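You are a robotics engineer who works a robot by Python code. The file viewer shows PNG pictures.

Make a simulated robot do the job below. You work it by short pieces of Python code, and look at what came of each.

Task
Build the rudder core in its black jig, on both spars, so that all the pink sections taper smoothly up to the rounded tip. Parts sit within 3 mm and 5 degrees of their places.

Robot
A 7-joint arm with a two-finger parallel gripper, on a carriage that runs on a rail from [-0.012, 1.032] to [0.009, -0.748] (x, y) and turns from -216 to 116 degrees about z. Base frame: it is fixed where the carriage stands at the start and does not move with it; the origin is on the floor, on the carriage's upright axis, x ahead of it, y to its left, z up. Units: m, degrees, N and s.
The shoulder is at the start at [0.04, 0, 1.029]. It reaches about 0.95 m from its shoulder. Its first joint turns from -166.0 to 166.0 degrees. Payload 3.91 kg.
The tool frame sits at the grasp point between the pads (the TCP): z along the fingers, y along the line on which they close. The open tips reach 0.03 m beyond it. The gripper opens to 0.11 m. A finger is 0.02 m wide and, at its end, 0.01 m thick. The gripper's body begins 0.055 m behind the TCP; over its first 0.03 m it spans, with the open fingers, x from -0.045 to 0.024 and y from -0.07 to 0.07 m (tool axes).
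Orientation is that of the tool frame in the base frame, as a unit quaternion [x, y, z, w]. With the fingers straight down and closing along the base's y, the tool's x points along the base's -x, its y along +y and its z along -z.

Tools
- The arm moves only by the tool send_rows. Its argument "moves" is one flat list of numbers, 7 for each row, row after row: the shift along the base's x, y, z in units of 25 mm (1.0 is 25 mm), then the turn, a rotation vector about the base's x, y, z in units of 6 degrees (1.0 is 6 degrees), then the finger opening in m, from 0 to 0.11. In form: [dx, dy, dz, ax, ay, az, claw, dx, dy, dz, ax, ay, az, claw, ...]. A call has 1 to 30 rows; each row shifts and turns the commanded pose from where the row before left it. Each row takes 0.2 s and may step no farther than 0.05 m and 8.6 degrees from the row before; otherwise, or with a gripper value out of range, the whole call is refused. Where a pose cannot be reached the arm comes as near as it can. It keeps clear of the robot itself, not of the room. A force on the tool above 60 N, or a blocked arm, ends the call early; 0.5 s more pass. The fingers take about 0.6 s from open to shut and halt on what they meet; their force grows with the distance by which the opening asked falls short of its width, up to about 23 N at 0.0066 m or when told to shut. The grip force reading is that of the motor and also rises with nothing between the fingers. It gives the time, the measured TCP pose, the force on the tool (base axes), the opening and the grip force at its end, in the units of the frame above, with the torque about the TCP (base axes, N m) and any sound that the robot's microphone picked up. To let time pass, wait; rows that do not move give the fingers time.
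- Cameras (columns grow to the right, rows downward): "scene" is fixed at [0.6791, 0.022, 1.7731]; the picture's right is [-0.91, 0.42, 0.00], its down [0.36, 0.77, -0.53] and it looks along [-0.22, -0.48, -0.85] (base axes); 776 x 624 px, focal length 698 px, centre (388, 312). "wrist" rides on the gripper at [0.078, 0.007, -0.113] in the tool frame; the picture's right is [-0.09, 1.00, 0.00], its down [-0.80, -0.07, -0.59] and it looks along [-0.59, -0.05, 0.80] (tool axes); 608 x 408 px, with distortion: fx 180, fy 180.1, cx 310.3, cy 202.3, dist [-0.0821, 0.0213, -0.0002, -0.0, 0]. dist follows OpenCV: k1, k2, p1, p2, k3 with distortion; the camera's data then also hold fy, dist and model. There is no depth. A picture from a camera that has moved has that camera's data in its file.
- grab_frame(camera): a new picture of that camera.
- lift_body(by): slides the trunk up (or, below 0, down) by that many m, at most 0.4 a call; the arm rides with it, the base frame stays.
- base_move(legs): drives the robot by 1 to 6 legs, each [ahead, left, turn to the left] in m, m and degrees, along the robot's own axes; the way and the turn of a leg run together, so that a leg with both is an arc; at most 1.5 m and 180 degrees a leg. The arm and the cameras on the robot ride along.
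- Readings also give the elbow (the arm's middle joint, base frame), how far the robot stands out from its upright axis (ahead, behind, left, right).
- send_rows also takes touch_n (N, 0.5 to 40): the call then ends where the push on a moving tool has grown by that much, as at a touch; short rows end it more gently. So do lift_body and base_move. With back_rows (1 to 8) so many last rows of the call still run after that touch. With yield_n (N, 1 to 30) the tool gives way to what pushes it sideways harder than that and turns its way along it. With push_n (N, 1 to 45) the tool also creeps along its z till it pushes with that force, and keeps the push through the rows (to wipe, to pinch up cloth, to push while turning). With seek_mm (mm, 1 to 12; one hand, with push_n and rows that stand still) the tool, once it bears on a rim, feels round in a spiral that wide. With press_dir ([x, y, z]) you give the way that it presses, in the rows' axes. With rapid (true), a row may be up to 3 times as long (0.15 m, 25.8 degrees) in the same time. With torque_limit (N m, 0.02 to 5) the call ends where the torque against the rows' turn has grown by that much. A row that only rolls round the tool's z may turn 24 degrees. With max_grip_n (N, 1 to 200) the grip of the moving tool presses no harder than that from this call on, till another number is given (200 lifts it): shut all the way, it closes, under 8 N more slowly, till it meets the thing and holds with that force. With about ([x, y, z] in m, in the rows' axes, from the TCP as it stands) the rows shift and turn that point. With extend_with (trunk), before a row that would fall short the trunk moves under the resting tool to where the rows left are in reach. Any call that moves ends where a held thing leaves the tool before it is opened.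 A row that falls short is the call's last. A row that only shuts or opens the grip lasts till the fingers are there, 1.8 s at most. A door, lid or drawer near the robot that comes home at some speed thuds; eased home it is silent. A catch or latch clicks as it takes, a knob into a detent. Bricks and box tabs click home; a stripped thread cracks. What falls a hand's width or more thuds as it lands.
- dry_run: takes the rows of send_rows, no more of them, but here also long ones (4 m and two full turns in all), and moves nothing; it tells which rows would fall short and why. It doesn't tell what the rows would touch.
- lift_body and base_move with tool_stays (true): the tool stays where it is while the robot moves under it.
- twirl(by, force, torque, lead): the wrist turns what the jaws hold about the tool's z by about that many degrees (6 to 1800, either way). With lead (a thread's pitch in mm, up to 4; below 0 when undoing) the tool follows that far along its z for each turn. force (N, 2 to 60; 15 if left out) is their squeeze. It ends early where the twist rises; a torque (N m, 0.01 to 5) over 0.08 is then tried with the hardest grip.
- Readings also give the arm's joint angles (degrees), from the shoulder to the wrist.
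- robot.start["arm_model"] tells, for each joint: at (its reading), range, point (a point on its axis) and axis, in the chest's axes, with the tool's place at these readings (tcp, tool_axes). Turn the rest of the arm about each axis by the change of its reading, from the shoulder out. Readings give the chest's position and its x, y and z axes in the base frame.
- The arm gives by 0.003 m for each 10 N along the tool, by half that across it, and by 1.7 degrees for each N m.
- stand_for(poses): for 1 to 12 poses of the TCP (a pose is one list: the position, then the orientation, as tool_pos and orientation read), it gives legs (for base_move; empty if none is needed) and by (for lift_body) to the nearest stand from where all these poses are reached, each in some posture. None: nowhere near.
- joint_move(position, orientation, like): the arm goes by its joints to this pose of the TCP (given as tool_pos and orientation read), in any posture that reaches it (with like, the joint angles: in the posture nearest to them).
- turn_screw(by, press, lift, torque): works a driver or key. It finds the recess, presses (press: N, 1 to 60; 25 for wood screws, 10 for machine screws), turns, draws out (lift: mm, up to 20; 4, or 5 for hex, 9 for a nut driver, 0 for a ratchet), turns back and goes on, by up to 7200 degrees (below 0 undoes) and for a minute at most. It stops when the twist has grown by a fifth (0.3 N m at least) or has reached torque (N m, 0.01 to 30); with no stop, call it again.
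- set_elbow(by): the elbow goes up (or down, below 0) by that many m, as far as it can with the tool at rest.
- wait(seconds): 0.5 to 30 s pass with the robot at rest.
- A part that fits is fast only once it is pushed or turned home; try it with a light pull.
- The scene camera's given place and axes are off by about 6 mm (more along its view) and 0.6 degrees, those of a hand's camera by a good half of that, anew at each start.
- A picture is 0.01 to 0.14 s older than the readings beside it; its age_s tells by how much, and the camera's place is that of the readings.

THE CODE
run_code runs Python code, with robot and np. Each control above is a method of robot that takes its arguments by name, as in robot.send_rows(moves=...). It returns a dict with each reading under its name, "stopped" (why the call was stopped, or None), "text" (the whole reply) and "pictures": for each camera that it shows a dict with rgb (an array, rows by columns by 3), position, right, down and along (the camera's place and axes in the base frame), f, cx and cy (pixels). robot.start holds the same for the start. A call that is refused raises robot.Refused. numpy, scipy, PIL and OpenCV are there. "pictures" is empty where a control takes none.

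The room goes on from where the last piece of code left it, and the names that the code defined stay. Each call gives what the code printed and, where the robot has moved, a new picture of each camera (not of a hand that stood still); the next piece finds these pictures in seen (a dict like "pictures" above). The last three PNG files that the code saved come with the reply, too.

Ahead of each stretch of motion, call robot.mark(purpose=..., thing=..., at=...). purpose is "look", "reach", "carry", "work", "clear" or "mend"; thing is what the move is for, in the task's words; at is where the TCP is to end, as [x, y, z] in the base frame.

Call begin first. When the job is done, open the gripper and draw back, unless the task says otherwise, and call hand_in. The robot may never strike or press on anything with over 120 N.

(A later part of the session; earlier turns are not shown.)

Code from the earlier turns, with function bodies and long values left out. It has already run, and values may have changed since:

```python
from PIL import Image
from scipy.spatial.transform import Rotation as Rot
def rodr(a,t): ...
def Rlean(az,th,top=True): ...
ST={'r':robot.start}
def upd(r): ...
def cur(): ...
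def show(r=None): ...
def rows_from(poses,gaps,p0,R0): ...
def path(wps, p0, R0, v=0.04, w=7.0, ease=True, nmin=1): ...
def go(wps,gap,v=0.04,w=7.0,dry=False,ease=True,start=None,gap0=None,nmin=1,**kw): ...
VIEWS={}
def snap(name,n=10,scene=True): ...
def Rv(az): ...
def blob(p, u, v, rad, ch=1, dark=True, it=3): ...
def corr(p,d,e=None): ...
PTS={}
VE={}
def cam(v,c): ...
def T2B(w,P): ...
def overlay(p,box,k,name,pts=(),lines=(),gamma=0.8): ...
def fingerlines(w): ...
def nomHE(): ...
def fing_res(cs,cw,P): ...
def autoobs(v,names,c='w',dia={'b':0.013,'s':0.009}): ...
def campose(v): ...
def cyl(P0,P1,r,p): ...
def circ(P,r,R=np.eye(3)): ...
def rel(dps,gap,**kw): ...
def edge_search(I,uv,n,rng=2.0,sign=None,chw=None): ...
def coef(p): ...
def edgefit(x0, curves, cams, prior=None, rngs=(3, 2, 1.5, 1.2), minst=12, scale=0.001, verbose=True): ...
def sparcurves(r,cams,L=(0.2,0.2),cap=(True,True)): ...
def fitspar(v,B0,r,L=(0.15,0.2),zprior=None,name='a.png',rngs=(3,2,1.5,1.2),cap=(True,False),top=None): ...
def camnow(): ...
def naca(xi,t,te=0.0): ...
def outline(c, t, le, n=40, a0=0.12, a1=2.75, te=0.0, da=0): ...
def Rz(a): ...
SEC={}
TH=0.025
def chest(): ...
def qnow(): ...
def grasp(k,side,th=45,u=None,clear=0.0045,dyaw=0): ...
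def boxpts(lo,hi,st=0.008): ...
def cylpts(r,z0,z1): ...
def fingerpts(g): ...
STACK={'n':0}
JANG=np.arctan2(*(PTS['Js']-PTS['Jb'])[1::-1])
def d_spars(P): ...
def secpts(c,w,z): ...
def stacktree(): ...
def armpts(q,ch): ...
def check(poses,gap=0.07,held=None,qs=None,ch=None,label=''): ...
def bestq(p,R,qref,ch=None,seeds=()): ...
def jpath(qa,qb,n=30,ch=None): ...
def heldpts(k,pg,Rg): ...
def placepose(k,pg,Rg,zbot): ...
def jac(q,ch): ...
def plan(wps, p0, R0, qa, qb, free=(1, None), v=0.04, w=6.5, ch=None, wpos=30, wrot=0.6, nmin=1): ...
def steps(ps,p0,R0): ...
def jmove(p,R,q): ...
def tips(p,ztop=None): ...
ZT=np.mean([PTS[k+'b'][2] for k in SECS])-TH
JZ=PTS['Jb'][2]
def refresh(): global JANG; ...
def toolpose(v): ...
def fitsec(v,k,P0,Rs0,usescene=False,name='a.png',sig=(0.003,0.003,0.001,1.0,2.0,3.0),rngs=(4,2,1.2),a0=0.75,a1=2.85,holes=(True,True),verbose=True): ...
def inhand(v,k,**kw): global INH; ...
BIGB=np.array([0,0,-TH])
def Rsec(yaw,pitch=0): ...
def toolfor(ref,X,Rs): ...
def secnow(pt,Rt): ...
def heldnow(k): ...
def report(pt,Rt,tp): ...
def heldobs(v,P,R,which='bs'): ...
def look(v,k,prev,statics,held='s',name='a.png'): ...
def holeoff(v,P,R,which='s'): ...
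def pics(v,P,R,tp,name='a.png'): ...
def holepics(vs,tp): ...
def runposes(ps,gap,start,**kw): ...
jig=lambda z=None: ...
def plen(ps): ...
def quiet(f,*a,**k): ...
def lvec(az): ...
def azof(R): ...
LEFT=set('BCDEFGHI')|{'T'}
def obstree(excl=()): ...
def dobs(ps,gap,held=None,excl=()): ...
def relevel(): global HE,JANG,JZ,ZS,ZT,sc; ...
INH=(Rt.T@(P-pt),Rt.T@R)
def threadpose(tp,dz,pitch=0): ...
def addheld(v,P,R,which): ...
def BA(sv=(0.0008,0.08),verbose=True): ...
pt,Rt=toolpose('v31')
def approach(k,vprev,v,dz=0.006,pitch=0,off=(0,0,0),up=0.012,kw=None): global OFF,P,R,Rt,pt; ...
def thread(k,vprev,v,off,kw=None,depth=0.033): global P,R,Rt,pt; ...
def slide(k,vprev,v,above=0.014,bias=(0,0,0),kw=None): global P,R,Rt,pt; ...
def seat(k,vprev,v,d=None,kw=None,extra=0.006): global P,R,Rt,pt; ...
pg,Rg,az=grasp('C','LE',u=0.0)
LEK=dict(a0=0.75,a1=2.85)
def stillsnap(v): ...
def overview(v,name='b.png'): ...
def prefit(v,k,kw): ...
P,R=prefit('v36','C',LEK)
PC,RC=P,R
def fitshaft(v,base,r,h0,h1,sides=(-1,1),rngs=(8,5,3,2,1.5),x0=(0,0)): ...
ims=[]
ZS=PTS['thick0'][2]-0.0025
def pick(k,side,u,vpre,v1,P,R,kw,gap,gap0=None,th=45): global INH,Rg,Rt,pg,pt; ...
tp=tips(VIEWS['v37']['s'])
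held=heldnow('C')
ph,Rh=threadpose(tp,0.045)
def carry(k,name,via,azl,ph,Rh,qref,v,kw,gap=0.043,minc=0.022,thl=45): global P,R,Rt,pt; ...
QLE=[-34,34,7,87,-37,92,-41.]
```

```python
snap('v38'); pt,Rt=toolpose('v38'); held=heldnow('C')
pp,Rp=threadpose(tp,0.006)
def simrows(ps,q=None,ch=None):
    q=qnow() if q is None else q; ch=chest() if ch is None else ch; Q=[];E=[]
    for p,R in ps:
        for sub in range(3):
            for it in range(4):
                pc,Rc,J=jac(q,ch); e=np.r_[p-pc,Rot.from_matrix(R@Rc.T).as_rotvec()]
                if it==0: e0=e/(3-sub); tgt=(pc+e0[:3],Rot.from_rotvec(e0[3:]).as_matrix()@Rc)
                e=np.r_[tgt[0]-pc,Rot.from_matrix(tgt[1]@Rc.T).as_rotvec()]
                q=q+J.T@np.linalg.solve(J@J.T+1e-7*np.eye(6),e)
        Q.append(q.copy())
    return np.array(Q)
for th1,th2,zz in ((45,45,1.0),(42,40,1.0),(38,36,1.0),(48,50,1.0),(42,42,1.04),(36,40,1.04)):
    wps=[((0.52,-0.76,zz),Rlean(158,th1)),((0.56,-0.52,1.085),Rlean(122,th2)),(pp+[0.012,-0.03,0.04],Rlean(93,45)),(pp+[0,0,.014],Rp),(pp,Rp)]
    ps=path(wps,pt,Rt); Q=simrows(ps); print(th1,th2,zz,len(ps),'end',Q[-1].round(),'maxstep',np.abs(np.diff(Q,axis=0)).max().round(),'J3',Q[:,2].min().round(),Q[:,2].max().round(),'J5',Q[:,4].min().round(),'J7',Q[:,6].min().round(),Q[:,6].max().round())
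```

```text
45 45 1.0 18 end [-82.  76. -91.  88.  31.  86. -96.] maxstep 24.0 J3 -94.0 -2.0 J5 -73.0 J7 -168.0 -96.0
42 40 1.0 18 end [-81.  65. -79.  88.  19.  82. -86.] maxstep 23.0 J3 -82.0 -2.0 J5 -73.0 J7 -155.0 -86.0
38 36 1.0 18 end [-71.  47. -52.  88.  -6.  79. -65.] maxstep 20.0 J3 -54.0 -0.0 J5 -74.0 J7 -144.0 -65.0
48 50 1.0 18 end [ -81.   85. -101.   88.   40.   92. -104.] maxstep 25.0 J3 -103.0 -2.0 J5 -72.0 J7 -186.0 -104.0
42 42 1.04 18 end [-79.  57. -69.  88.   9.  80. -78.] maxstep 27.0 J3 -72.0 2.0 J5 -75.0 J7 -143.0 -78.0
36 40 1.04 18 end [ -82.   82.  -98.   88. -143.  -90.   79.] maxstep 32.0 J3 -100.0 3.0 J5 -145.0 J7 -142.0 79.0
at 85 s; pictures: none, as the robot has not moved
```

```python
def dev(ps):
    P_=np.array([p for p,R in ps]); a,b=P_[0],P_[-1]; t=np.clip((P_-a)@(b-a)/((b-a)@(b-a)),0,1)
    return np.linalg.norm(P_-(a+t[:,None]*(b-a)),axis=1).max(),np.linalg.norm(P_-np.linspace(a,b,len(P_)),axis=1).max()
print('A ok',dev(jpath(np.array([33.0,36.9,-6.3,107.1,-74.1,-22.1,-123.9]),np.array([-31.9,29.2,7.1,88.7,-32.3,88.0,-43.5]),40)[0]))
print('toA ok',dev(jpath(np.array([-5.3,17.0,12.0,105.3,-3.9,58.2,-71.1]),np.array([38.0,66.5,-6.0,75.2,-87.8,-30.3,-117.9]),40)[0]))
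qp,e=bestq(ph,Rh,np.array(QLE,float)); print('C refused',dev(jpath(qnow(),qp,40)[0]))
for via,azl in (((0.54,-0.80,0.97),165),((0.55,-0.75,0.99),160),((0.56,-0.70,1.0),158)):
    ps=path([(via,Rlean(azl,44))],pt,Rt); Q=simrows(ps); ps,qs=jpath(Q[-1],qp,40); print(via,Q[-1].round(),dev(ps)); check(ps,0.043,held=held,qs=qs)
```

```text
A ok (np.float64(0.12434797776490594), np.float64(0.13424368037466683))
toA ok (np.float64(0.14021673091787004), np.float64(0.15600226021629826))
C refused (np.float64(0.17363341938309346), np.float64(0.18909084375983376))
(0.54, -0.8, 0.97) [  35.   32.   -1.  119.  -50.  -20. -146.] (np.float64(0.10287370863859403), np.float64(0.11234951585323914))
 min: body,fing,held,arm to core | zbody zheld zarm | -xmax ymin -ikerr
   [ 0.053  0.021  0.022  0.124  0.978  0.904  1.055 -0.734 -0.863  0.   ] [32 35 36 25  0 11  0 11  0  0] n 40 J end [-38.  33.   1.  86. -34.  92. -44.]
(0.55, -0.75, 0.99) [  22.   27.   -7.  123.  -31.  -16. -154.] (np.float64(0.08544692132338406), np.float64(0.088967528253177))
 min: body,fing,held,arm to core | zbody zheld zarm | -xmax ymin -ikerr
   [ 0.042  0.016  0.016  0.121  0.998  0.903  1.055 -0.723 -0.809  0.   ] [29 34 35 24  1 13  0  7  0  0] n 40 J end [-38.  33.   1.  86. -34.  92. -44.]
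(0.56, -0.7, 1.0) [   8.   25.  -14.  125.  -15.  -14. -160.] (np.float64(0.07761518786615493), np.float64(0.07795136478566272))
 min: body,fing,held,arm to core | zbody zheld zarm | -xmax ymin -ikerr
   [ 0.031  0.009  0.008  0.115  1.007  0.898  1.055 -0.723 -0.763  0.   ] [26 33 34 21  2 15  0  5  0  0] n 40 J end [-38.  33.   1.  86. -34.  92. -44.]
at 85 s; pictures: none, as the robot has not moved
```

```python
ph,Rh=threadpose(tp,0.05)
wl=[((0.535,-0.815,0.99),Rlean(164,45))]
ps=path(wl,pt,Rt); Q=simrows(ps); qp,e=bestq(ph,Rh,np.array(QLE,float)); ps,qs=jpath(Q[-1],qp,40); print(dev(ps)); o,_=check(ps,0.043,held=held,qs=qs)
assert o[:,:4].min()>0.022
go(wl,0.0,start=(pt,Rt))
ps,qs=jpath(qnow(),qp,40); o,_=check(ps,0.043,held=held,qs=qs); assert o[:,:4].min()>0.02
jmove(ph,Rh,qp); snap('v39')
VELE=(VE['v18']+VE['v19']+VE['v20']+VE['v22'])/4; VE['v39']=VELE.copy()
P,R=inhand('v39','C',sig=(0.003,0.003,0.001,1.5,3,3),name=None,**LEK); pt,Rt=toolpose('v39'); report(pt,Rt,tp); OFF=holeoff('v39',P,R,'s'); pics('v39',P,R,tp,'b.png')
```

```text
(np.float64(0.10836875124906421), np.float64(0.11861340118455004))
 min: body,fing,held,arm to core | zbody zheld zarm | -xmax ymin -ikerr
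   [ 0.062  0.029  0.029  0.135  0.996  0.929  1.055 -0.735 -0.877  0.   ] [33 35 36 26  0 11  0 12  0  0] n 40 J end [-38.  33.   0.  85. -34.  93. -44.]
stop: None | t 86.3 pos [0.5343, -0.816, 0.9889] q [0.916, -0.128, 0.377, 0.052] F [0.3, -0.4, -0.3] T [0.03, 0.04, 0.0] gap 0.0412 grip 14.1 
   J [38.8, 29.7, 0.5, 118.6, -55.9, -18.8, -142.0] elbow [0.218, -0.639, 1.4222]
    {"joints allow a turn about the tool's z of": [360.0, -110.0]}
 min: body,fing,held,arm to core | zbody zheld zarm | -xmax ymin -ikerr
   [ 0.06   0.028  0.028  0.134  0.994  0.927  1.053 -0.733 -0.879  0.   ] [33 35 36 26  0 11  0 12  0  0] n 40 J end [-38.  33.   0.  85. -34.  93. -44.]
Traceback (most recent call last):
  File "code68", line 8, in <module>
    jmove(ph,Rh,qp); snap('v39')
    ~~~~~^^^^^^^^^^
  File "code32", line 3, in jmove
    r=upd(robot.joint_move(position=[float(x) for x in p],orientation=[float(x) for x in Rot.from_matrix(R).as_quat()],like=[float(x) for x in q])); show(r); return r
          ~~~~~~~~~~~~~~~~^^^^^^^^^^^^^^^^^^^^^^^^^^^^^^^^^^^^^^^^^^^^^^^^^^^^^^^^^^^^^^^^^^^^^^^^^^^^^^^^^^^^^^^^^^^^^^^^^^^^^^^^^^^^^^^^^^^^^^^^
Refused: it found no way there; nothing moved
at 86 s; pictures: scene, wrist
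```

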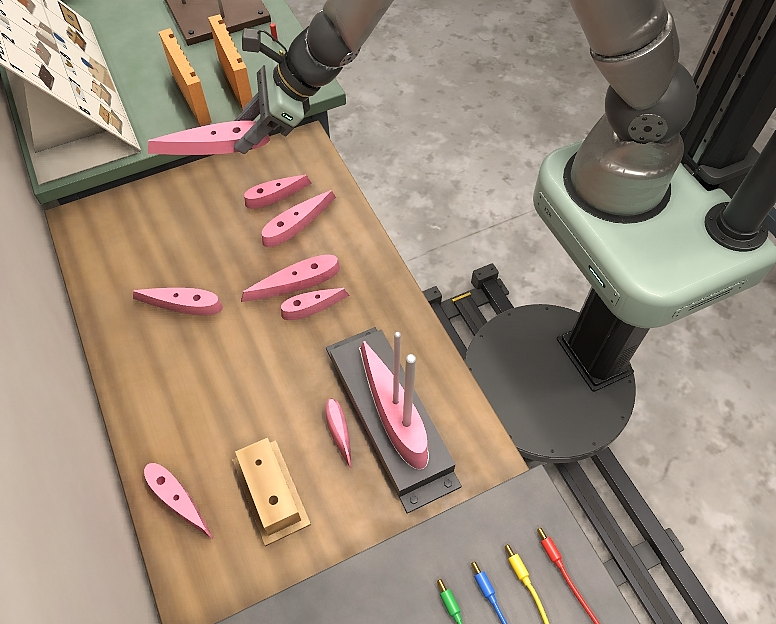

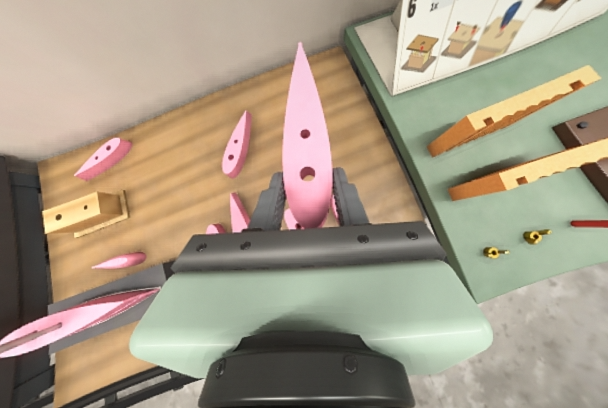

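```python
print(robot.stand_for(poses=[list(map(float,ph))+list(map(float,Rot.from_matrix(Rh).as_quat()))])['text'])
ph,Rh=threadpose(tp,0.048,8)
qp,e=bestq(ph,Rh,np.array([-31,29,8,89,-32,88,-43.])); ps,qs=jpath(qnow(),qp,40); o,_=check(ps,0.043,held=held,qs=qs)
print(dev(ps),min(p[2] for p,R_ in ps),min((R_@INH[1])[2,2] for p,R_ in ps))
assert o[:,:4].min()>0.02
try:
    jmove(ph,Rh,qp); ok=True
except robot.Refused as ex: print('refused',ex); ok=False
```

```text
legs: []
by: 0.0
 min: body,fing,held,arm to core | zbody zheld zarm | -xmax ymin -ikerr
   [ 0.07   0.031  0.031  0.148  0.994  0.935  1.053 -0.735 -0.879  0.   ] [31 35 36 26  0 10  0 12  0  0] n 40 J end [-32.  30.   6.  87. -32.  88. -45.]
(np.float64(0.10821559160007709), np.float64(0.11674347606194486)) 0.9877370665270764 0.960239924882715
stop: None | t 91.5 pos [0.4962, -0.2982, 1.1277] q [0.676, -0.664, 0.225, 0.226] F [-0.6, 0.6, 0.8] T [0.0, 0.0, 0.01] gap 0.0412 grip 13.3 
   J [-31.5, 29.6, 6.4, 87.7, -31.8, 88.5, -44.8] elbow [0.2342, -0.3822, 1.4211]
at 92 s; pictures: scene, wrist
```

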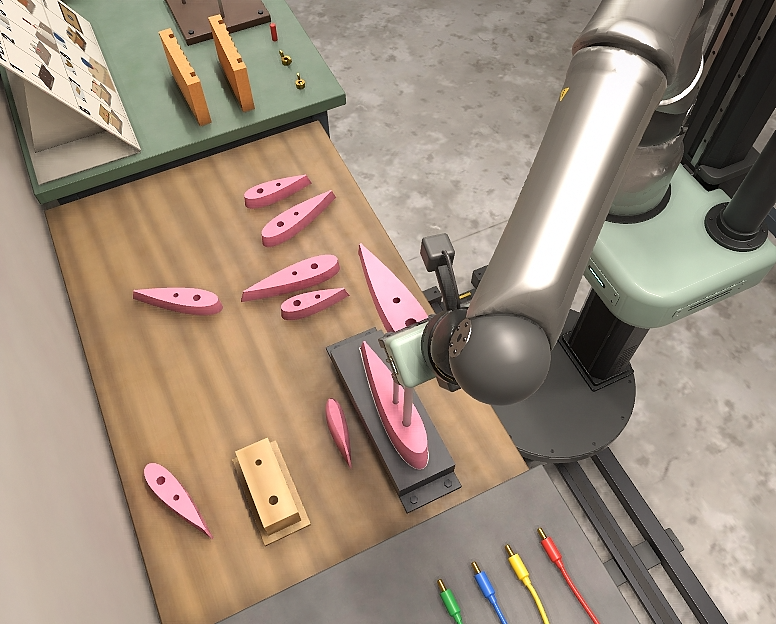

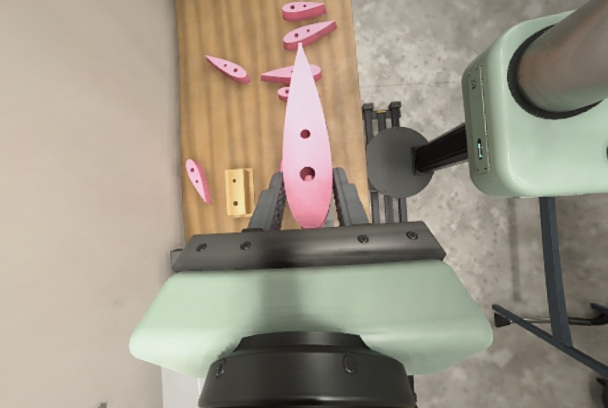

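```python
VELE=(VE['v18']+VE['v19']+VE['v20']+VE['v22'])/4
snap('v39'); VE['v39']=VELE.copy()
P,R=inhand('v39','C',sig=(0.003,0.003,0.001,1.5,3,3),name=None,**LEK); pt,Rt=toolpose('v39'); report(pt,Rt,tp); OFF=holeoff('v39',P,R,'s')
pp,Rp=threadpose(tp,0.006); ps=path([(pp,Rp)],pt,Rt,v=0.018); r=robot.dry_run(moves=rows_from(ps,[0]*len(ps),pt,Rt)); print(r['text'])
assert 'every row' in r['text']
approach('C','v39','v40',off=OFF*0.7,kw=LEK); VE['v40']=VELE.copy(); pt,Rt=toolpose('v40'); P,R=report(pt,Rt,tp)
OFF=holeoff('v40',P,R,'bs'); pics('v40',P,R,tp,'b.png'); holepics(['v40'],tp)
```

```text
fit rms px 0.19 n 121
 corr mm [-0.02 -0.01 -0.13] deg [-0.05 -0.04 -0.01] grow [0.08 0.  ]
big-tip [-1.7  0.4 50.6] small-tip [-1.6  0.9 45.6] yaw 0.1 pitch 8.0 roll -0.2
scene says [[ 1.9 -1.   0. ]]
every row is in reach
clear [0.031 0.018 0.005] [-35.  36.   5.  88. -36.  89. -39.]
stop: None | t 92.6 pos [0.4964, -0.2931, 1.0776] q [0.656, -0.65, 0.274, 0.269] F [0.0, 0.2, -0.7] T [0.04, -0.03, -0.04] gap 0.0412 grip 13.7 
   J [-34.9, 35.9, 4.8, 88.3, -36.3, 88.9, -39.1] elbow [0.2536, -0.3544, 1.3947]
    {"joints allow a turn about the tool's z of": [290.0, -140.0]}
 corr mm [ 0.04 -0.01 -0.06] deg [-0.01 -0.04  0.01] grow [0.1 0. ]
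big-tip [0.7 0.3 4.4] small-tip [0.7 0.4 4.3] yaw -0.0 pitch 0.0 roll 0.5
big-tip [0.6 0.6 4.3] small-tip [0.6 0.7 4.3] yaw -0.0 pitch 0.0 roll 0.5
scene says [[-0.2 -0.6  0. ]
 [-0.2 -0.6  0. ]]
at 93 s; pictures: scene, wrist, b.png, a.png
```

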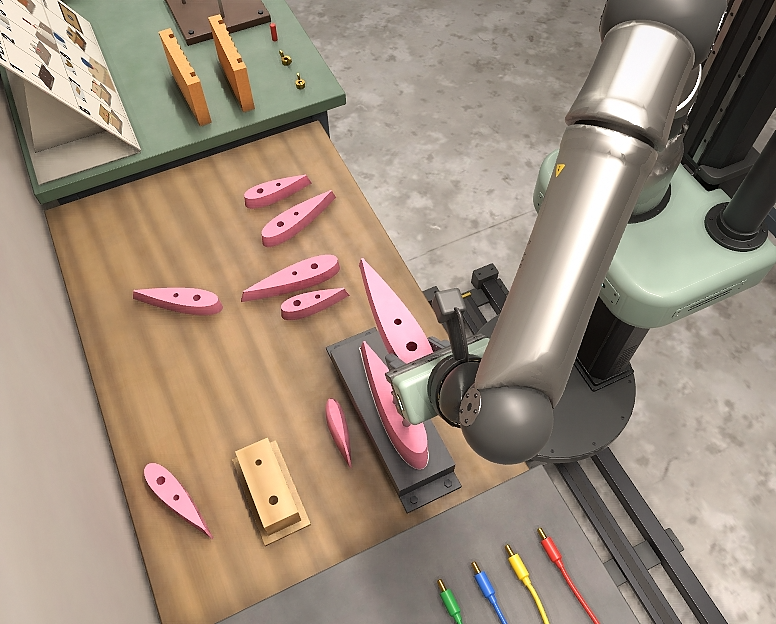

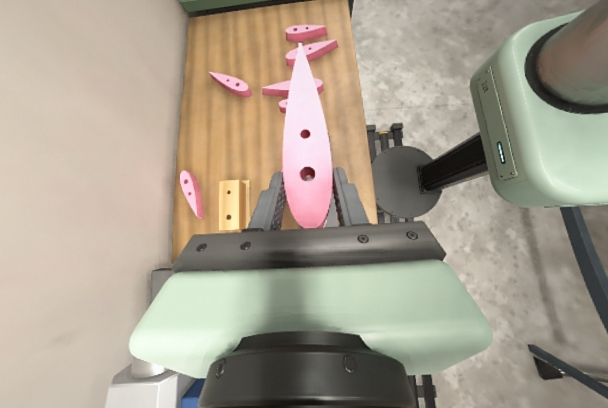

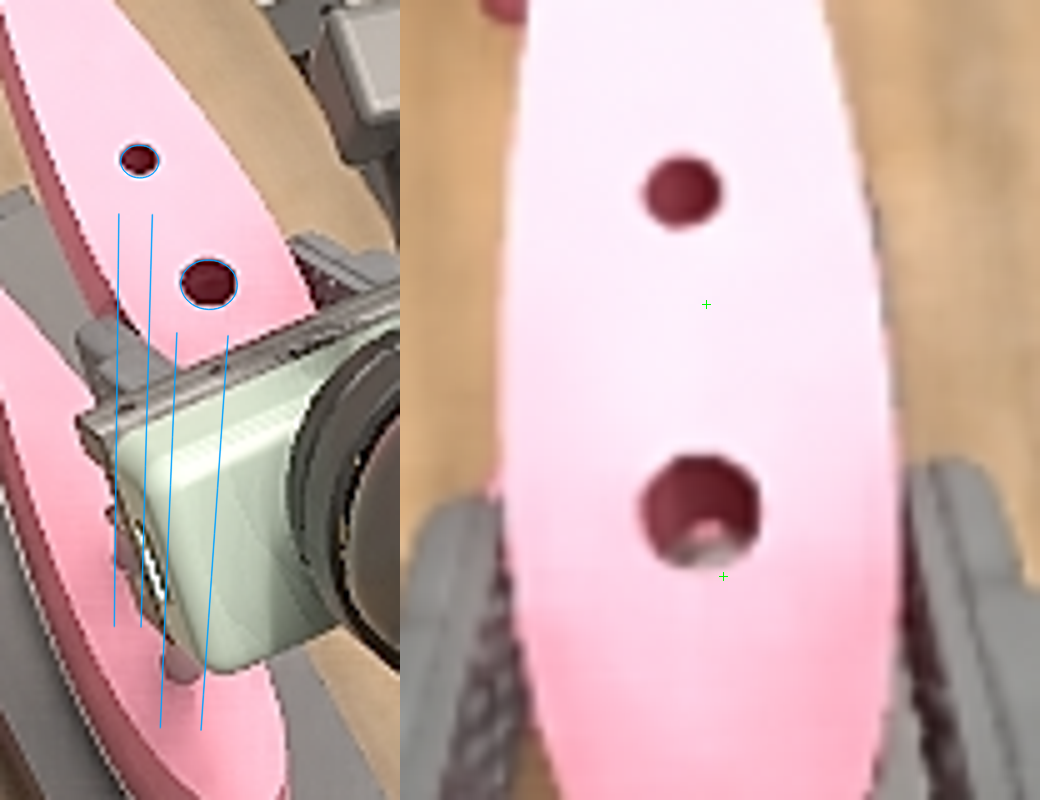

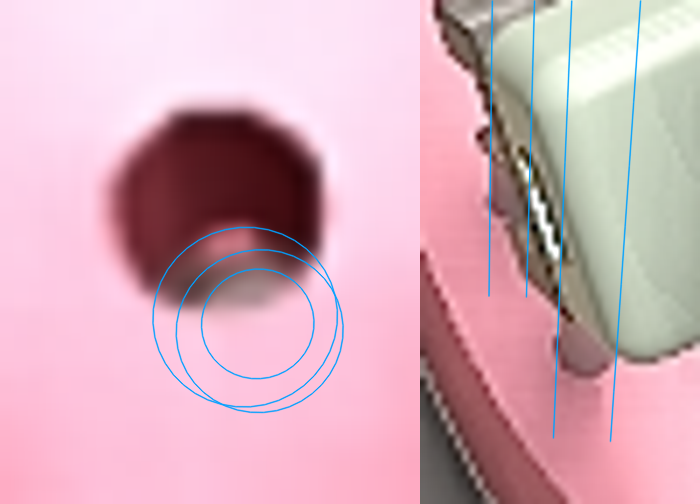

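```python
CNT=[40]
def nv(): CNT[0]+=1; return 'v%d'%CNT[0]
def finish(k,vprev,off,kw,bias=(0,0,0)):
    I0=INH; v1=nv(); r=thread(k,vprev,v1,off,kw=kw)
    rot=np.degrees(Rot.from_matrix(INH[1]@I0[1].T).magnitude()); print('in-hand change deg %.2f mm %.2f'%(rot,np.linalg.norm(INH[0]-I0[0])*1000))
    assert not r['stopped'] and rot<1.2
    v2=nv(); slide(k,v1,v2,kw=kw,bias=bias)
    assert not ST['r']['stopped'] and np.linalg.norm(ST['r']['contact_force'])<12
    v3=nv(); seat(k,v2,v3,kw=kw); return v3
vl=finish('C','v40',OFF,LEK,bias=(-0.001,0,0))
```

```text
shift [-0.4 -0.  -4.3]
stop: None | t 95.0 pos [0.4953, -0.2936, 1.0386] q [0.657, -0.65, 0.273, 0.268] F [1.0, 0.6, -0.7] T [0.01, 0.02, 0.03] gap 0.0412 grip 13.6 
   J [-34.9, 38.9, 4.7, 90.2, -36.6, 84.9, -36.2] elbow [0.2619, -0.3422, 1.3815]
    {"joints allow a turn about the tool's z of": [290.0, -150.0]}
 corr mm [-0.25 -0.04  0.03] deg [ 0.03 -0.16  0.01] grow [0.03 0.  ]
big-tip [ -0.2   2.6 213. ] small-tip [ -0.2   2.5 213. ] yaw 0.1 pitch -0.0 roll 0.4
in-hand change deg 0.17 mm 0.25
clear [0.023 0.005 0.005 0.083] -0.0 [-36.  55.   4.  90. -39.  72. -27.]
stop: None | t 97.1 pos [0.4951, -0.295, 0.891] q [0.656, -0.65, 0.27, 0.272] F [0.1, 0.2, 0.3] T [0.0, 0.0, 0.0] gap 0.0412 grip 13.3 
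   J [-35.5, 53.7, 3.6, 90.2, -38.5, 73.1, -28.1] elbow [0.3118, -0.31, 1.3047]
    {"joints allow a turn about the tool's z of": [270.0, -160.0]}
 corr mm [-0.02 -0.    0.04] deg [ 0.01 -0.39  0.09] grow [0.02 0.  ]
big-tip [-1.   0.  13.5] small-tip [-1.  -0.1 13.8] yaw -0.1 pitch -0.5 roll -0.1
tips [[-0.1, 1.5], [-0.6, 2.1]]
shift [ 0.2 -0.5] h 0.0135
stop: stopped in row 6: the force on the tool changed by as much as was asked; the commanded pose now lies on the row's line, as far along as the tool got | t 98.9 pos [0.4955, -0.296, 0.8771] q [0.657, -0.649, 0.271, 0.272] F [0.3, 0.0, 0.7] T [-0.05, -0.02, 0.0] gap 0.0412 grip 14.1 
   J [-35.5, 55.1, 3.4, 89.8, -38.8, 72.2, -27.5] elbow [0.3141, -0.309, 1.2933]
    {"joints allow a turn about the tool's z of": [270.0, -160.0], 'stopped in row 6': "the force on the tool changed by as much as was asked; the commanded pose now lies on the row's line, as far along as the tool got"}
 corr mm [ 0.1   0.08 -0.03] deg [ 0.   -0.18 -0.01] grow [-0.02  0.  ]
big-tip [-0.6 -0.1  2.3] small-tip [-0.6 -0.2  2.8] yaw -0.0 pitch -0.8 roll -0.1
tips [[-0.5, -0.3], [-0.8, -0.4]]
at 99 s; pictures: scene, wrist, a.png
```

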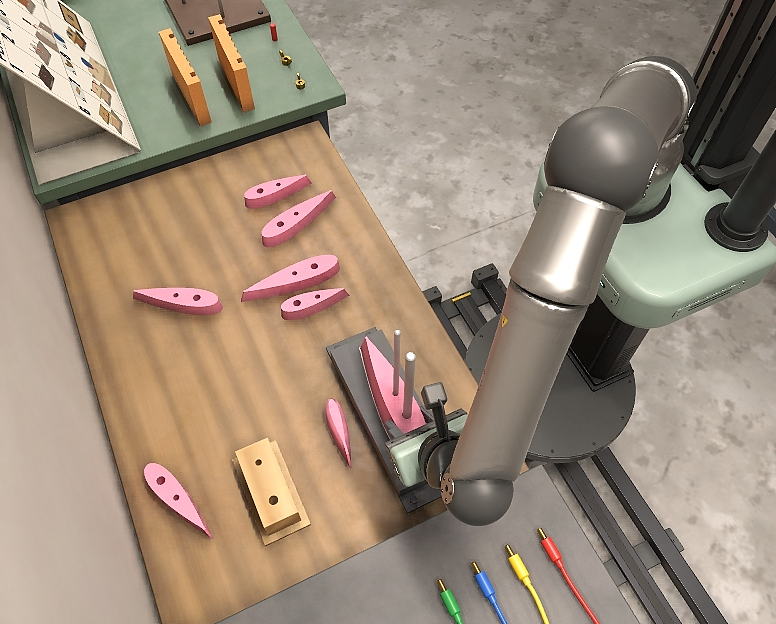

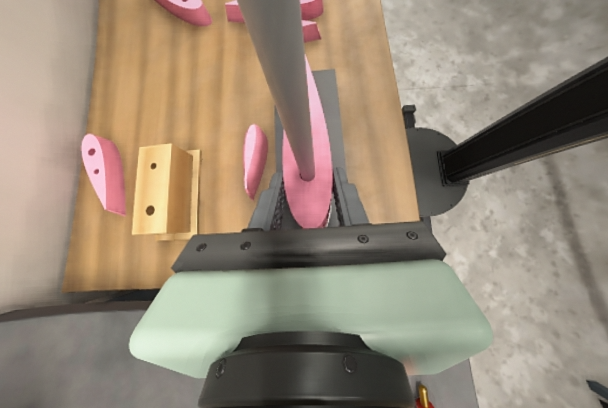

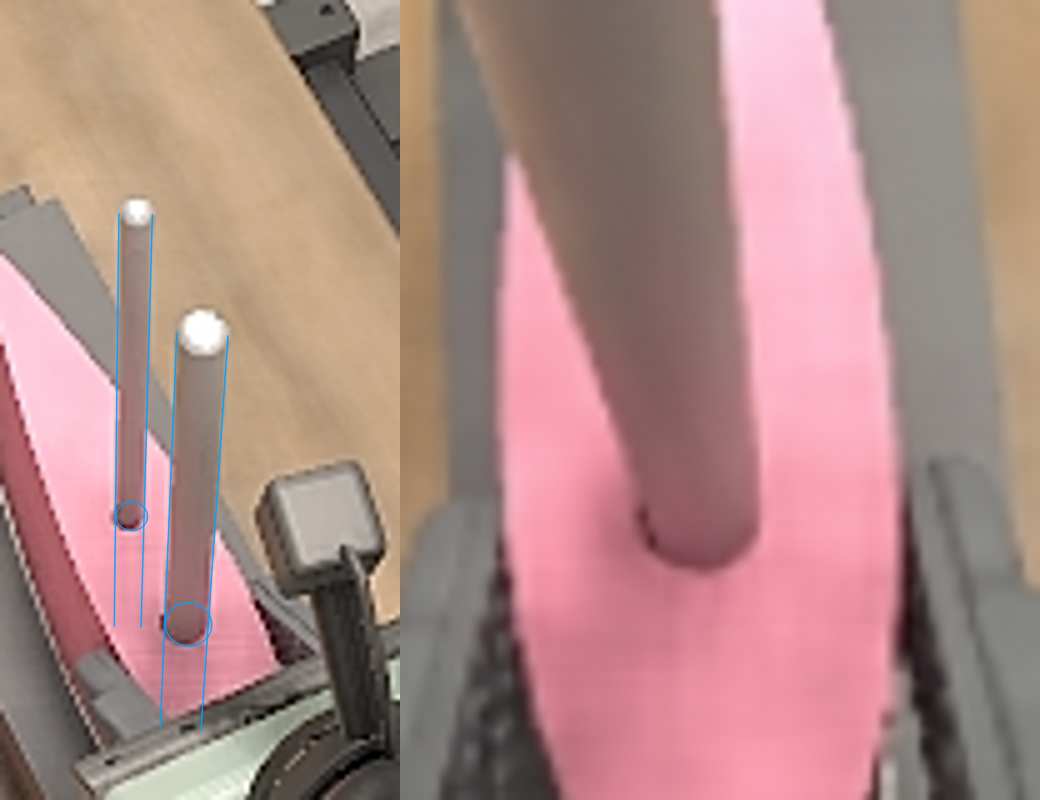

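```python
STACK['n']=3
pg,Rg,az=grasp('D','LE',u=0.0); pre=pg+0.013*lvec(az)+[0,0,0.033]
az0=azof(Rt)
for sd_ in ([-15,77,-47,131,-30,-78,-137],[5,58,-28,131,-35,-62,-155]):
    print(bestq(pre,Rg,np.array(sd_,float))[0].round(),bestq(pg,Rg,np.array(sd_,float))[0].round())
qd=np.array([-3,62,-36,133,-34,-68,-146.])
for via,azl,th in [((0.497,-0.27,1.09),90,40),((0.45,-0.27,1.06),90,40),((0.42,-0.30,1.0),92,40),((0.40,-0.33,1.0),100,40),((0.40,-0.38,1.02),105,40),((0.58,-0.29,1.08),90,38),((0.50,-0.33,1.11),95,38)]:
    ps1=path([(pt+0.035*lvec(az0)+[0,0,0.05],Rt),((0.3*via[0]+0.7*0.497,-0.255,0.5*via[2]+0.5*0.97),Rlean(az0,43)),(via,Rlean(azl,th))],pt,Rt); o1,Q=quiet(check,ps1,0.058)
    qb,e=bestq(pre,Rg,qd); ps2,qs=jpath(Q[-1],qb,40); o2,_=quiet(check,ps2,0.058,qs=qs); d=quiet(dobs,ps2,0.058)
    print(via,o1[1:,:4].min(0).round(3),o2[:,:8].min(0).round(3),d.min(0).round(3),round(plen(ps1)+plen(ps2),2),np.round(dev(ps2),2),Q[-1].round())
print(qb.round())
```

```text
[ -12.   63.  -43.  136.  -34.  -69. -143.] [ -12.   68.  -41.  131.  -30.  -70. -142.]
[  -7.   59.  -37.  136.  -34.  -66. -149.] [  -6.   64.  -35.  131.  -31.  -66. -149.]
(0.497, -0.27, 1.09) [0.063 0.034 0.034 0.125] [ 0.     0.     0.    -0.012  0.82   0.766  0.914 -0.64 ] [0.041 0.001 0.001] 0.78 [0.13 0.15] [-34.  35.   7.  85. -33.  89. -40.]
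(0.45, -0.27, 1.06) [0.066 0.015 0.015 0.128] [ 0.     0.     0.    -0.039  0.821  0.764  0.915 -0.602] [0.042 0.    0.   ] 0.73 [0.12 0.14] [-36.  33.   8.  95. -32.  84. -34.]
(0.42, -0.3, 1.0) [0.034 0.017 0.017 0.121] [ 0.     0.     0.    -0.028  0.819  0.758  0.915 -0.561] [0.037 0.001 0.001] 0.66 [0.11 0.12] [-36.  33.   7. 107. -34.  73. -29.]
(0.4, -0.33, 1.0) [0.032 0.019 0.019 0.126] [ 0.     0.     0.     0.004  0.823  0.762  0.915 -0.534] [0.045 0.    0.   ] 0.66 [0.1 0.1] [-36.  28.   8. 117. -40.  67. -30.]
(0.4, -0.38, 1.02) [0.031 0.012 0.012 0.123] [ 0.     0.     0.     0.034  0.828  0.772  0.915 -0.523] [0.06  0.001 0.001] 0.68 [0.09 0.1 ] [-33.  21.   6. 124. -44.  62. -35.]
(0.58, -0.29, 1.08) [0.065 0.021 0.021 0.128] [ 0.032  0.04   0.04   0.019  0.815  0.761  0.911 -0.698] [0.032 0.    0.   ] 0.8 [0.14 0.16] [-29.  44.   6.  71. -35.  90. -48.]
(0.5, -0.33, 1.11) [0.064 0.028 0.028 0.126] [ 0.     0.003  0.003  0.01   0.826  0.775  0.915 -0.626] [0.052 0.001 0.001] 0.78 [0.12 0.14] [-29.  27.   6.  94. -35.  82. -47.]
[  -8.   59.  -38.  136.  -34.  -66. -148.]
at 99 s; pictures: none, as the robot has not moved
```

```python
def summ(Q): return 'end %s maxstep %d J3 %d..%d J5 %d..%d J6 %d..%d J7 %d..%d'%(Q[-1].round(),np.abs(np.diff(Q,axis=0)).max(),Q[:,2].min(),Q[:,2].max(),Q[:,4].min(),Q[:,4].max(),Q[:,5].min(),Q[:,5].max(),Q[:,6].min(),Q[:,6].max())
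base=[(pt+0.035*lvec(az0)+[0,0,0.05],Rt),((0.495,-0.27,1.05),Rlean(az0,43))]
for a1,t1,a2,t2,a3,t3,z2 in ((100,42,130,45,170,45,1.05),(95,45,110,50,150,50,1.02),(105,45,150,50,178,48,1.06),(100,35,140,30,175,38,1.05),(100,45,130,55,165,55,1.05)):
    wps=base+[((0.49,-0.36,1.11),Rlean(a1,t1)),((0.47,-0.54,z2),Rlean(a2,t2)),((0.463,-0.65,0.90),Rlean(a3,t3)),(pre,Rg)]
    ps=path(wps,pt,Rt); Q=simrows(ps); o,_=quiet(check,ps,0.058,qs=Q); print(len(ps),summ(Q),o[1:,:4].min(0).round(3))
print()
for via,azl,th in [((0.48,-0.44,1.10),110,42),((0.47,-0.50,1.08),125,42),((0.47,-0.55,1.06),140,42)]:
  for zend in (0.033,0.10):
    wps=base+[((0.49,-0.35,1.11),Rlean(98,42)),(via,Rlean(azl,th))]
    ps1=path(wps,pt,Rt); Q=simrows(ps1); o1,_=quiet(check,ps1,0.058,qs=Q)
    pre2=pg+0.013*lvec(az)+[0,0,zend]; qb,e=bestq(pre2,Rg,qd); ps2,qs=jpath(Q[-1],qb,40); o2,_=quiet(check,ps2,0.058,qs=qs); d=quiet(dobs,ps2,0.058)
    print(via,zend,o1[1:,:4].min(0).round(3),o2[:,:7].min(0).round(3),d.min(0).round(3),round(plen(ps1)+plen(ps2),2),np.round(dev(ps2),2),Q[-1].round(),qb.round())
```

```text
22 end [  30.   48.   -0.  136. -207.   49.   -2.] maxstep 26 J3 -8..6 J5 -207..-34 J6 27..86 J7 -55..0 [0.062 0.025 0.025 0.124]
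24 end [  21.   49.   -9.  136. -210.   52.    5.] maxstep 20 J3 -11..5 J5 -209..-34 J6 38..87 J7 -46..6 [0.049 0.025 0.025 0.084]
23 end [  24.   49.   -6.  136. -209.   51.    3.] maxstep 27 J3 -8..6 J5 -209..-34 J6 26..86 J7 -54..5 [0.062 0.026 0.026 0.124]
22 end [  51.   52.   22.  136. -197.   42.  -25.] maxstep 47 J3 -9..24 J5 -196..-34 J6 8..86 J7 -91..-18 [0.062 0.025 0.025 0.125]
22 end [  19.   49.  -11.  136. -210.   53.    7.] maxstep 22 J3 -11..5 J5 -210..-34 J6 41..87 J7 -49..7 [0.061 0.025 0.025 0.124]

(0.48, -0.44, 1.1) 0.033 [0.062 0.026 0.026 0.125] [0.031 0.044 0.044 0.058 0.831 0.785 0.915] [0.068 0.002 0.002] 0.77 [0.08 0.1 ] [-23.  16.   3. 116. -49.  64. -55.] [  -8.   59.  -38.  136.  -34.  -66. -148.]
(0.48, -0.44, 1.1) 0.1 [0.062 0.026 0.026 0.125] [0.044 0.066 0.066 0.086 0.897 0.849 0.982] [0.124 0.065 0.065] 0.71 [0.07 0.09] [-23.  16.   3. 116. -49.  64. -55.] [  -7.   45.  -40.  139.  -42.  -57. -148.]
(0.47, -0.5, 1.08) 0.033 [0.062 0.026 0.026 0.124] [0.053 0.04  0.04  0.107 0.832 0.79  0.915] [0.076 0.006 0.006] 0.77 [0.08 0.09] [-18.   9.  -0. 129. -62.  47. -60.] [  -8.   59.  -38.  136.  -34.  -66. -148.]
(0.47, -0.5, 1.08) 0.1 [0.062 0.026 0.026 0.124] [0.064 0.068 0.068 0.127 0.899 0.853 0.982] [0.129 0.069 0.069] 0.71 [0.06 0.07] [-18.   9.  -0. 129. -62.  47. -60.] [  -7.   45.  -40.  139.  -42.  -57. -148.]
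(0.47, -0.55, 1.06) 0.033 [0.062 0.026 0.026 0.124] [0.085 0.056 0.056 0.157 0.832 0.793 0.915] [0.078 0.009 0.009] 0.79 [0.07 0.08] [-12.   6.  -5. 138. -82.  29. -60.] [  -8.   59.  -38.  136.  -34.  -66. -148.]
(0.47, -0.55, 1.06) 0.1 [0.062 0.026 0.026 0.124] [0.107 0.081 0.081 0.171 0.899 0.855 0.982] [0.13  0.071 0.071] 0.73 [0.07 0.07] [-12.   6.  -5. 138. -82.  29. -60.] [  -7.   45.  -40.  139.  -42.  -57. -148.]
at 99 s; pictures: none, as the robot has not moved
```

```python
robot.mark(purpose='clear',thing='third pink section',at=[0.48,-0.43,1.10])
rel([(0,0,0)],0.057)
wps=base+[((0.49,-0.35,1.11),Rlean(98,42)),((0.48,-0.44,1.10),Rlean(110,42))]
go(wps,0.056,start=(pt,Rt))
pre2=pg+0.015*lvec(az)+[0,0,0.075]; qb,e=bestq(pre2,Rg,qd); ps2,qs=jpath(qnow(),qb,40); o2,_=check(ps2,0.056,qs=qs); d=dobs(ps2,0.056)
assert o2[:,:4].min()>0.03 and d.min()>0.03
robot.mark(purpose='reach',thing='fourth pink section',at=pg.tolist())
jmove(pre2,Rg,qb)
vp=nv(); P,R=prefit(vp,'D',LEK)
```

```text
stop: None | t 99.4 pos [0.4955, -0.296, 0.877] q [0.656, -0.65, 0.271, 0.273] F [0.9, -0.5, 0.0] T [0.02, 0.02, -0.05] gap 0.0574 grip 0.1 
   J [-35.5, 55.1, 3.4, 89.8, -38.8, 72.2, -27.5] elbow [0.3141, -0.309, 1.2933]
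    {'mean force': [0.1, 0.17, -0.03], "joints allow a turn about the tool's z of": [270.0, -160.0]}
stop: None | t 102.1 pos [0.4803, -0.4427, 1.1005] q [0.765, -0.537, 0.291, 0.205] F [0.0, -0.3, -0.5] T [0.0, 0.01, 0.03] gap 0.0563 grip 0.1 
   J [-23.0, 15.4, 3.2, 116.3, -48.3, 64.2, -55.5] elbow [0.1728, -0.4443, 1.4688]
    {"joints allow a turn about the tool's z of": [230.0, -120.0]}
 min: body,fing,held,arm to core | zbody zheld zarm | -xmax ymin -ikerr
   [ 0.04   0.061  0.061  0.077  0.872  0.824  0.957 -0.563 -0.738  0.   ] [10 18 18 12 36 32 39 10 39  0] n 40 J end [  -8.   51.  -40.  138.  -39.  -61. -148.]
   others: body,fing,held [0.103 0.04  0.04 ] [35 31 31]
stop: None | t 105.4 pos [0.4674, -0.6645, 0.8675] q [0.924, -0.008, 0.381, 0.004] F [0.1, -0.2, -0.5] T [0.02, -0.01, 0.01] gap 0.0563 grip 0.1 
   J [-7.8, 50.8, -40.1, 138.5, -39.1, -61.3, -148.2] elbow [0.3596, -0.4842, 1.3257]
fit rms px 0.20 n 128
 corr mm [-0.37  0.15 -0.82] deg [0.   0.01 0.28] grow [0.16 0.  ]
tips [[-0.6, -0.2], [-0.8, -0.4]]
at 105 s; pictures: scene, wrist, a.png, b.png
```

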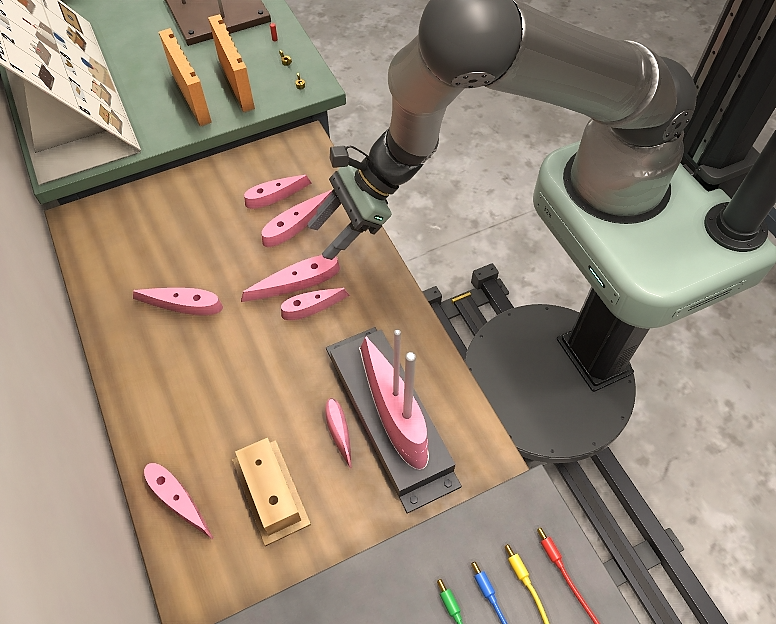

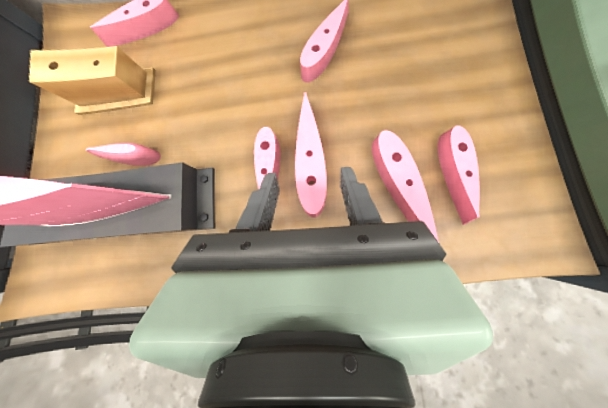

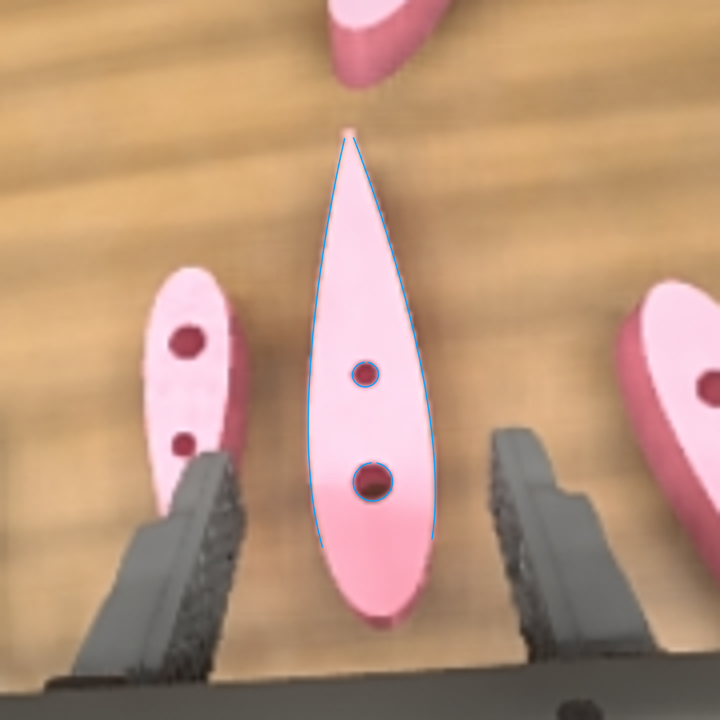

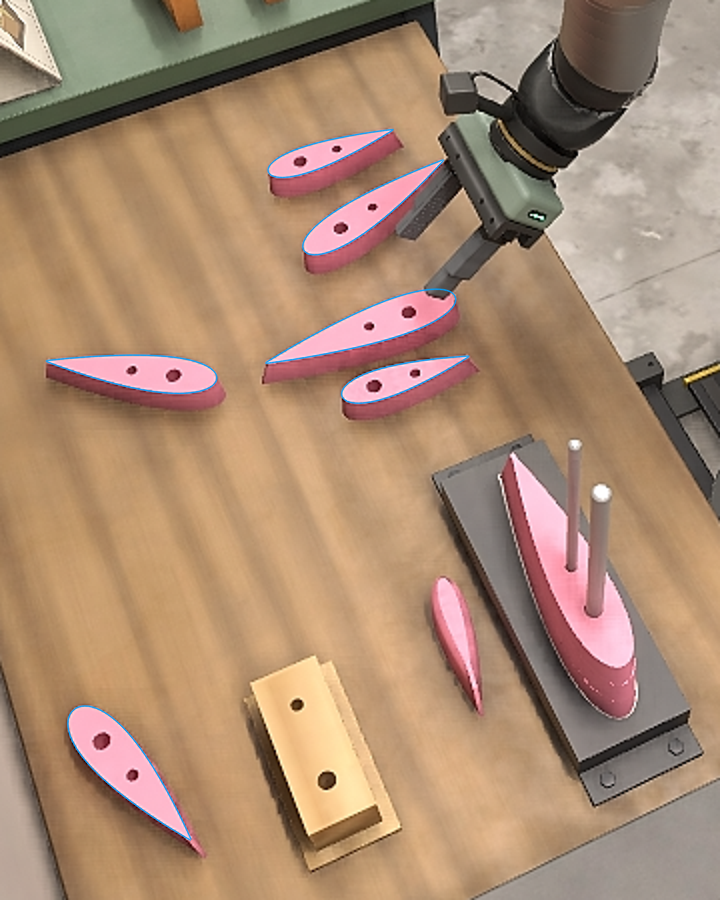

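```python
def pick(k,side,u,vpre,P,R,kw,gap,gap0=None,th=45,dyaw=0):
    global INH,pt,Rt,pg,Rg
    S=SEC[k]; S.update(b=P.copy(),ang=np.arctan2(R[1,0],R[0,0]),moved=True)
    pg,Rg,az=grasp(k,side,th=th,u=u,dyaw=dyaw); pg[2]+=0.5*(P[2]-(ZT+TH)); pt,Rt=toolpose(vpre)
    wps=[(pg+0.3*(pt-pg)*[0.5,0.2,1],Rg),(pg,Rg)]
    ps=path(wps,pt,Rt,v=0.018); d=dobs(ps,gap0 or gap,excl=(k,)); assert d.min()>0.004
    r=go(wps,gap,gap0=gap0,start=(pt,Rt),v=0.018); assert not r['stopped']
    v0=nv(); stillsnap(v0); VE[v0]=VE.get(vpre,np.zeros(6)).copy()
    P1,R1=fitsec(v0,k,S['b'],Rz(S['ang']),sig=(.005,.005,.002,.2,.2,5),name=None,verbose=False,**kw)
    pt,Rt=toolpose(v0); e=(pg+(P1-S['b']))-pt; print('err',(e*1000).round(1))
    assert np.abs(e).max()<0.004
    d=e*(np.abs(e)>0.002)
    rel([tuple(d)],0.0) 
    if ST['r']['grip_force']<10: rel([(0,0,0)],0.0)
    v1=nv(); snap(v1); VE[v1]=VE[v0].copy(); pt,Rt=toolpose(v1)
    P,R=fitsec(v1,k,P1,R1,sig=(.003,.003,.001,.5,.5,3),**kw)
    INH=(Rt.T@(P-pt),Rt.T@R); print('in hand',INH[0]); return v1
v1=pick('D','LE',0.0,vp,P,R,LEK,0.054,0.056)
tp=tips(VIEWS[vp]['s']); print((tp-jig(ZS))*1000)
held=heldnow('D'); QLE=[-31,29,7,88,-32,88,-44.]
ph,Rh=threadpose(tp,0.048,8); qp,e=bestq(ph,Rh,np.array(QLE))
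for via,azl,th in (((0.50,-0.66,0.92),177,45),((0.53,-0.66,1.0),172,45),((0.56,-0.64,1.04),165,45),((0.53,-0.62,1.08),165,45),((0.60,-0.66,1.0),170,45)):
    ps=path([(pt+[0,0,.03],Rt),(via,Rlean(azl,th))],pt,Rt); Q=simrows(ps); o,_=quiet(check,ps,0.041,held,qs=Q)
    ps,qs=jpath(Q[-1],qp,40); o2,_=quiet(check,ps,0.041,held=held,qs=qs); d=quiet(dobs,ps,0.041,held,excl=('D',))
    print(via,Q[-1].round(),o[:,:4].min(0).round(3),o2[:,:8].min(0).round(3),d.min(0).round(3),np.round(dev(ps),2),round(min(p[2] for p,R_ in ps),3),round(min((R_@INH[1])[2,2] for p,R_ in ps),2))
```

```text
others: body,fing,held [0.054 0.012 0.012] [5 4 4]
stop: None | t 107.6 pos [0.4844, -0.6644, 0.7917] q [0.922, -0.005, 0.386, 0.0] F [0.3, 0.0, -0.2] T [-0.03, 0.02, -0.05] gap 0.0543 grip 0.0 
   J [-5.2, 64.0, -34.2, 131.2, -30.9, -66.6, -150.1] elbow [0.4058, -0.4911, 1.2453]
    {"joints allow a turn about the tool's z of": [360.0, -80.0]}
 corr mm [ 0.54  0.07 -0.38] deg [-0.   -0.06 -0.06] grow [0.04 0.  ]
err [-0.8 -0.3  0.6]
stop: None | t 108.9 pos [0.4844, -0.6644, 0.7916] q [0.922, -0.005, 0.386, 0.0] F [-0.3, -0.2, -0.1] T [0.01, 0.02, 0.0] gap 0.0391 grip 13.8 
   J [-5.2, 64.0, -34.2, 131.2, -30.9, -66.6, -150.1] elbow [0.4058, -0.4911, 1.2453]
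    {'mean force': [0.03, -0.16, -0.36], "joints allow a turn about the tool's z of": [360.0, -80.0]}
fit rms px 0.20 n 128
 corr mm [ 0.32  0.61 -0.29] deg [-0.02 -0.15 -0.23] grow [0.04 0.  ]
in hand [ 0.0088 -0.0002  0.0203]
[[-0.5638 -0.1751  0.    ]
 [-0.8225 -0.3513  0.    ]]
(0.5, -0.66, 0.92) [ -12.   41.  -42.  136.  -43.  -50. -142.] [0.135 0.148 0.164 0.199] [ 0.022  0.007  0.012  0.059  0.923  0.845  1.01  -0.703] [0.141 0.094 0.063] [0.11 0.12] 0.909 0.96
(0.53, -0.66, 1.0) [ -16.   28.  -43.  132.  -51.  -32. -131.] [0.136 0.148 0.164 0.2  ] [ 0.045  0.023  0.023  0.109  1.006  0.944  1.053 -0.718] [0.222 0.183 0.16 ] [0.09 0.1 ] 0.996 0.98
(0.56, -0.64, 1.04) [ -19.   22.  -39.  128.  -47.  -16. -126.] [0.136 0.148 0.164 0.2  ] [ 0.056  0.028  0.027  0.131  1.046  0.985  1.053 -0.723] [0.262 0.223 0.202] [0.07 0.08] 1.038 0.98
(0.53, -0.62, 1.08) [ -26.   11.  -42.  132.  -47.   -8. -128.] [0.137 0.148 0.164 0.202] [ 0.073  0.038  0.034  0.16   1.086  1.025  1.053 -0.695] [0.301 0.262 0.243] [0.06 0.07] 1.079 0.98
(0.6, -0.66, 1.0) [ -13.   32.  -37.  120.  -54.  -25. -122.] [0.135 0.148 0.164 0.2  ] [ 0.055  0.026  0.027  0.113  1.006  0.957  1.053 -0.769] [0.222 0.191 0.175] [0.08 0.09] 1.0 0.98
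at 109 s; pictures: scene, wrist, a.png
```

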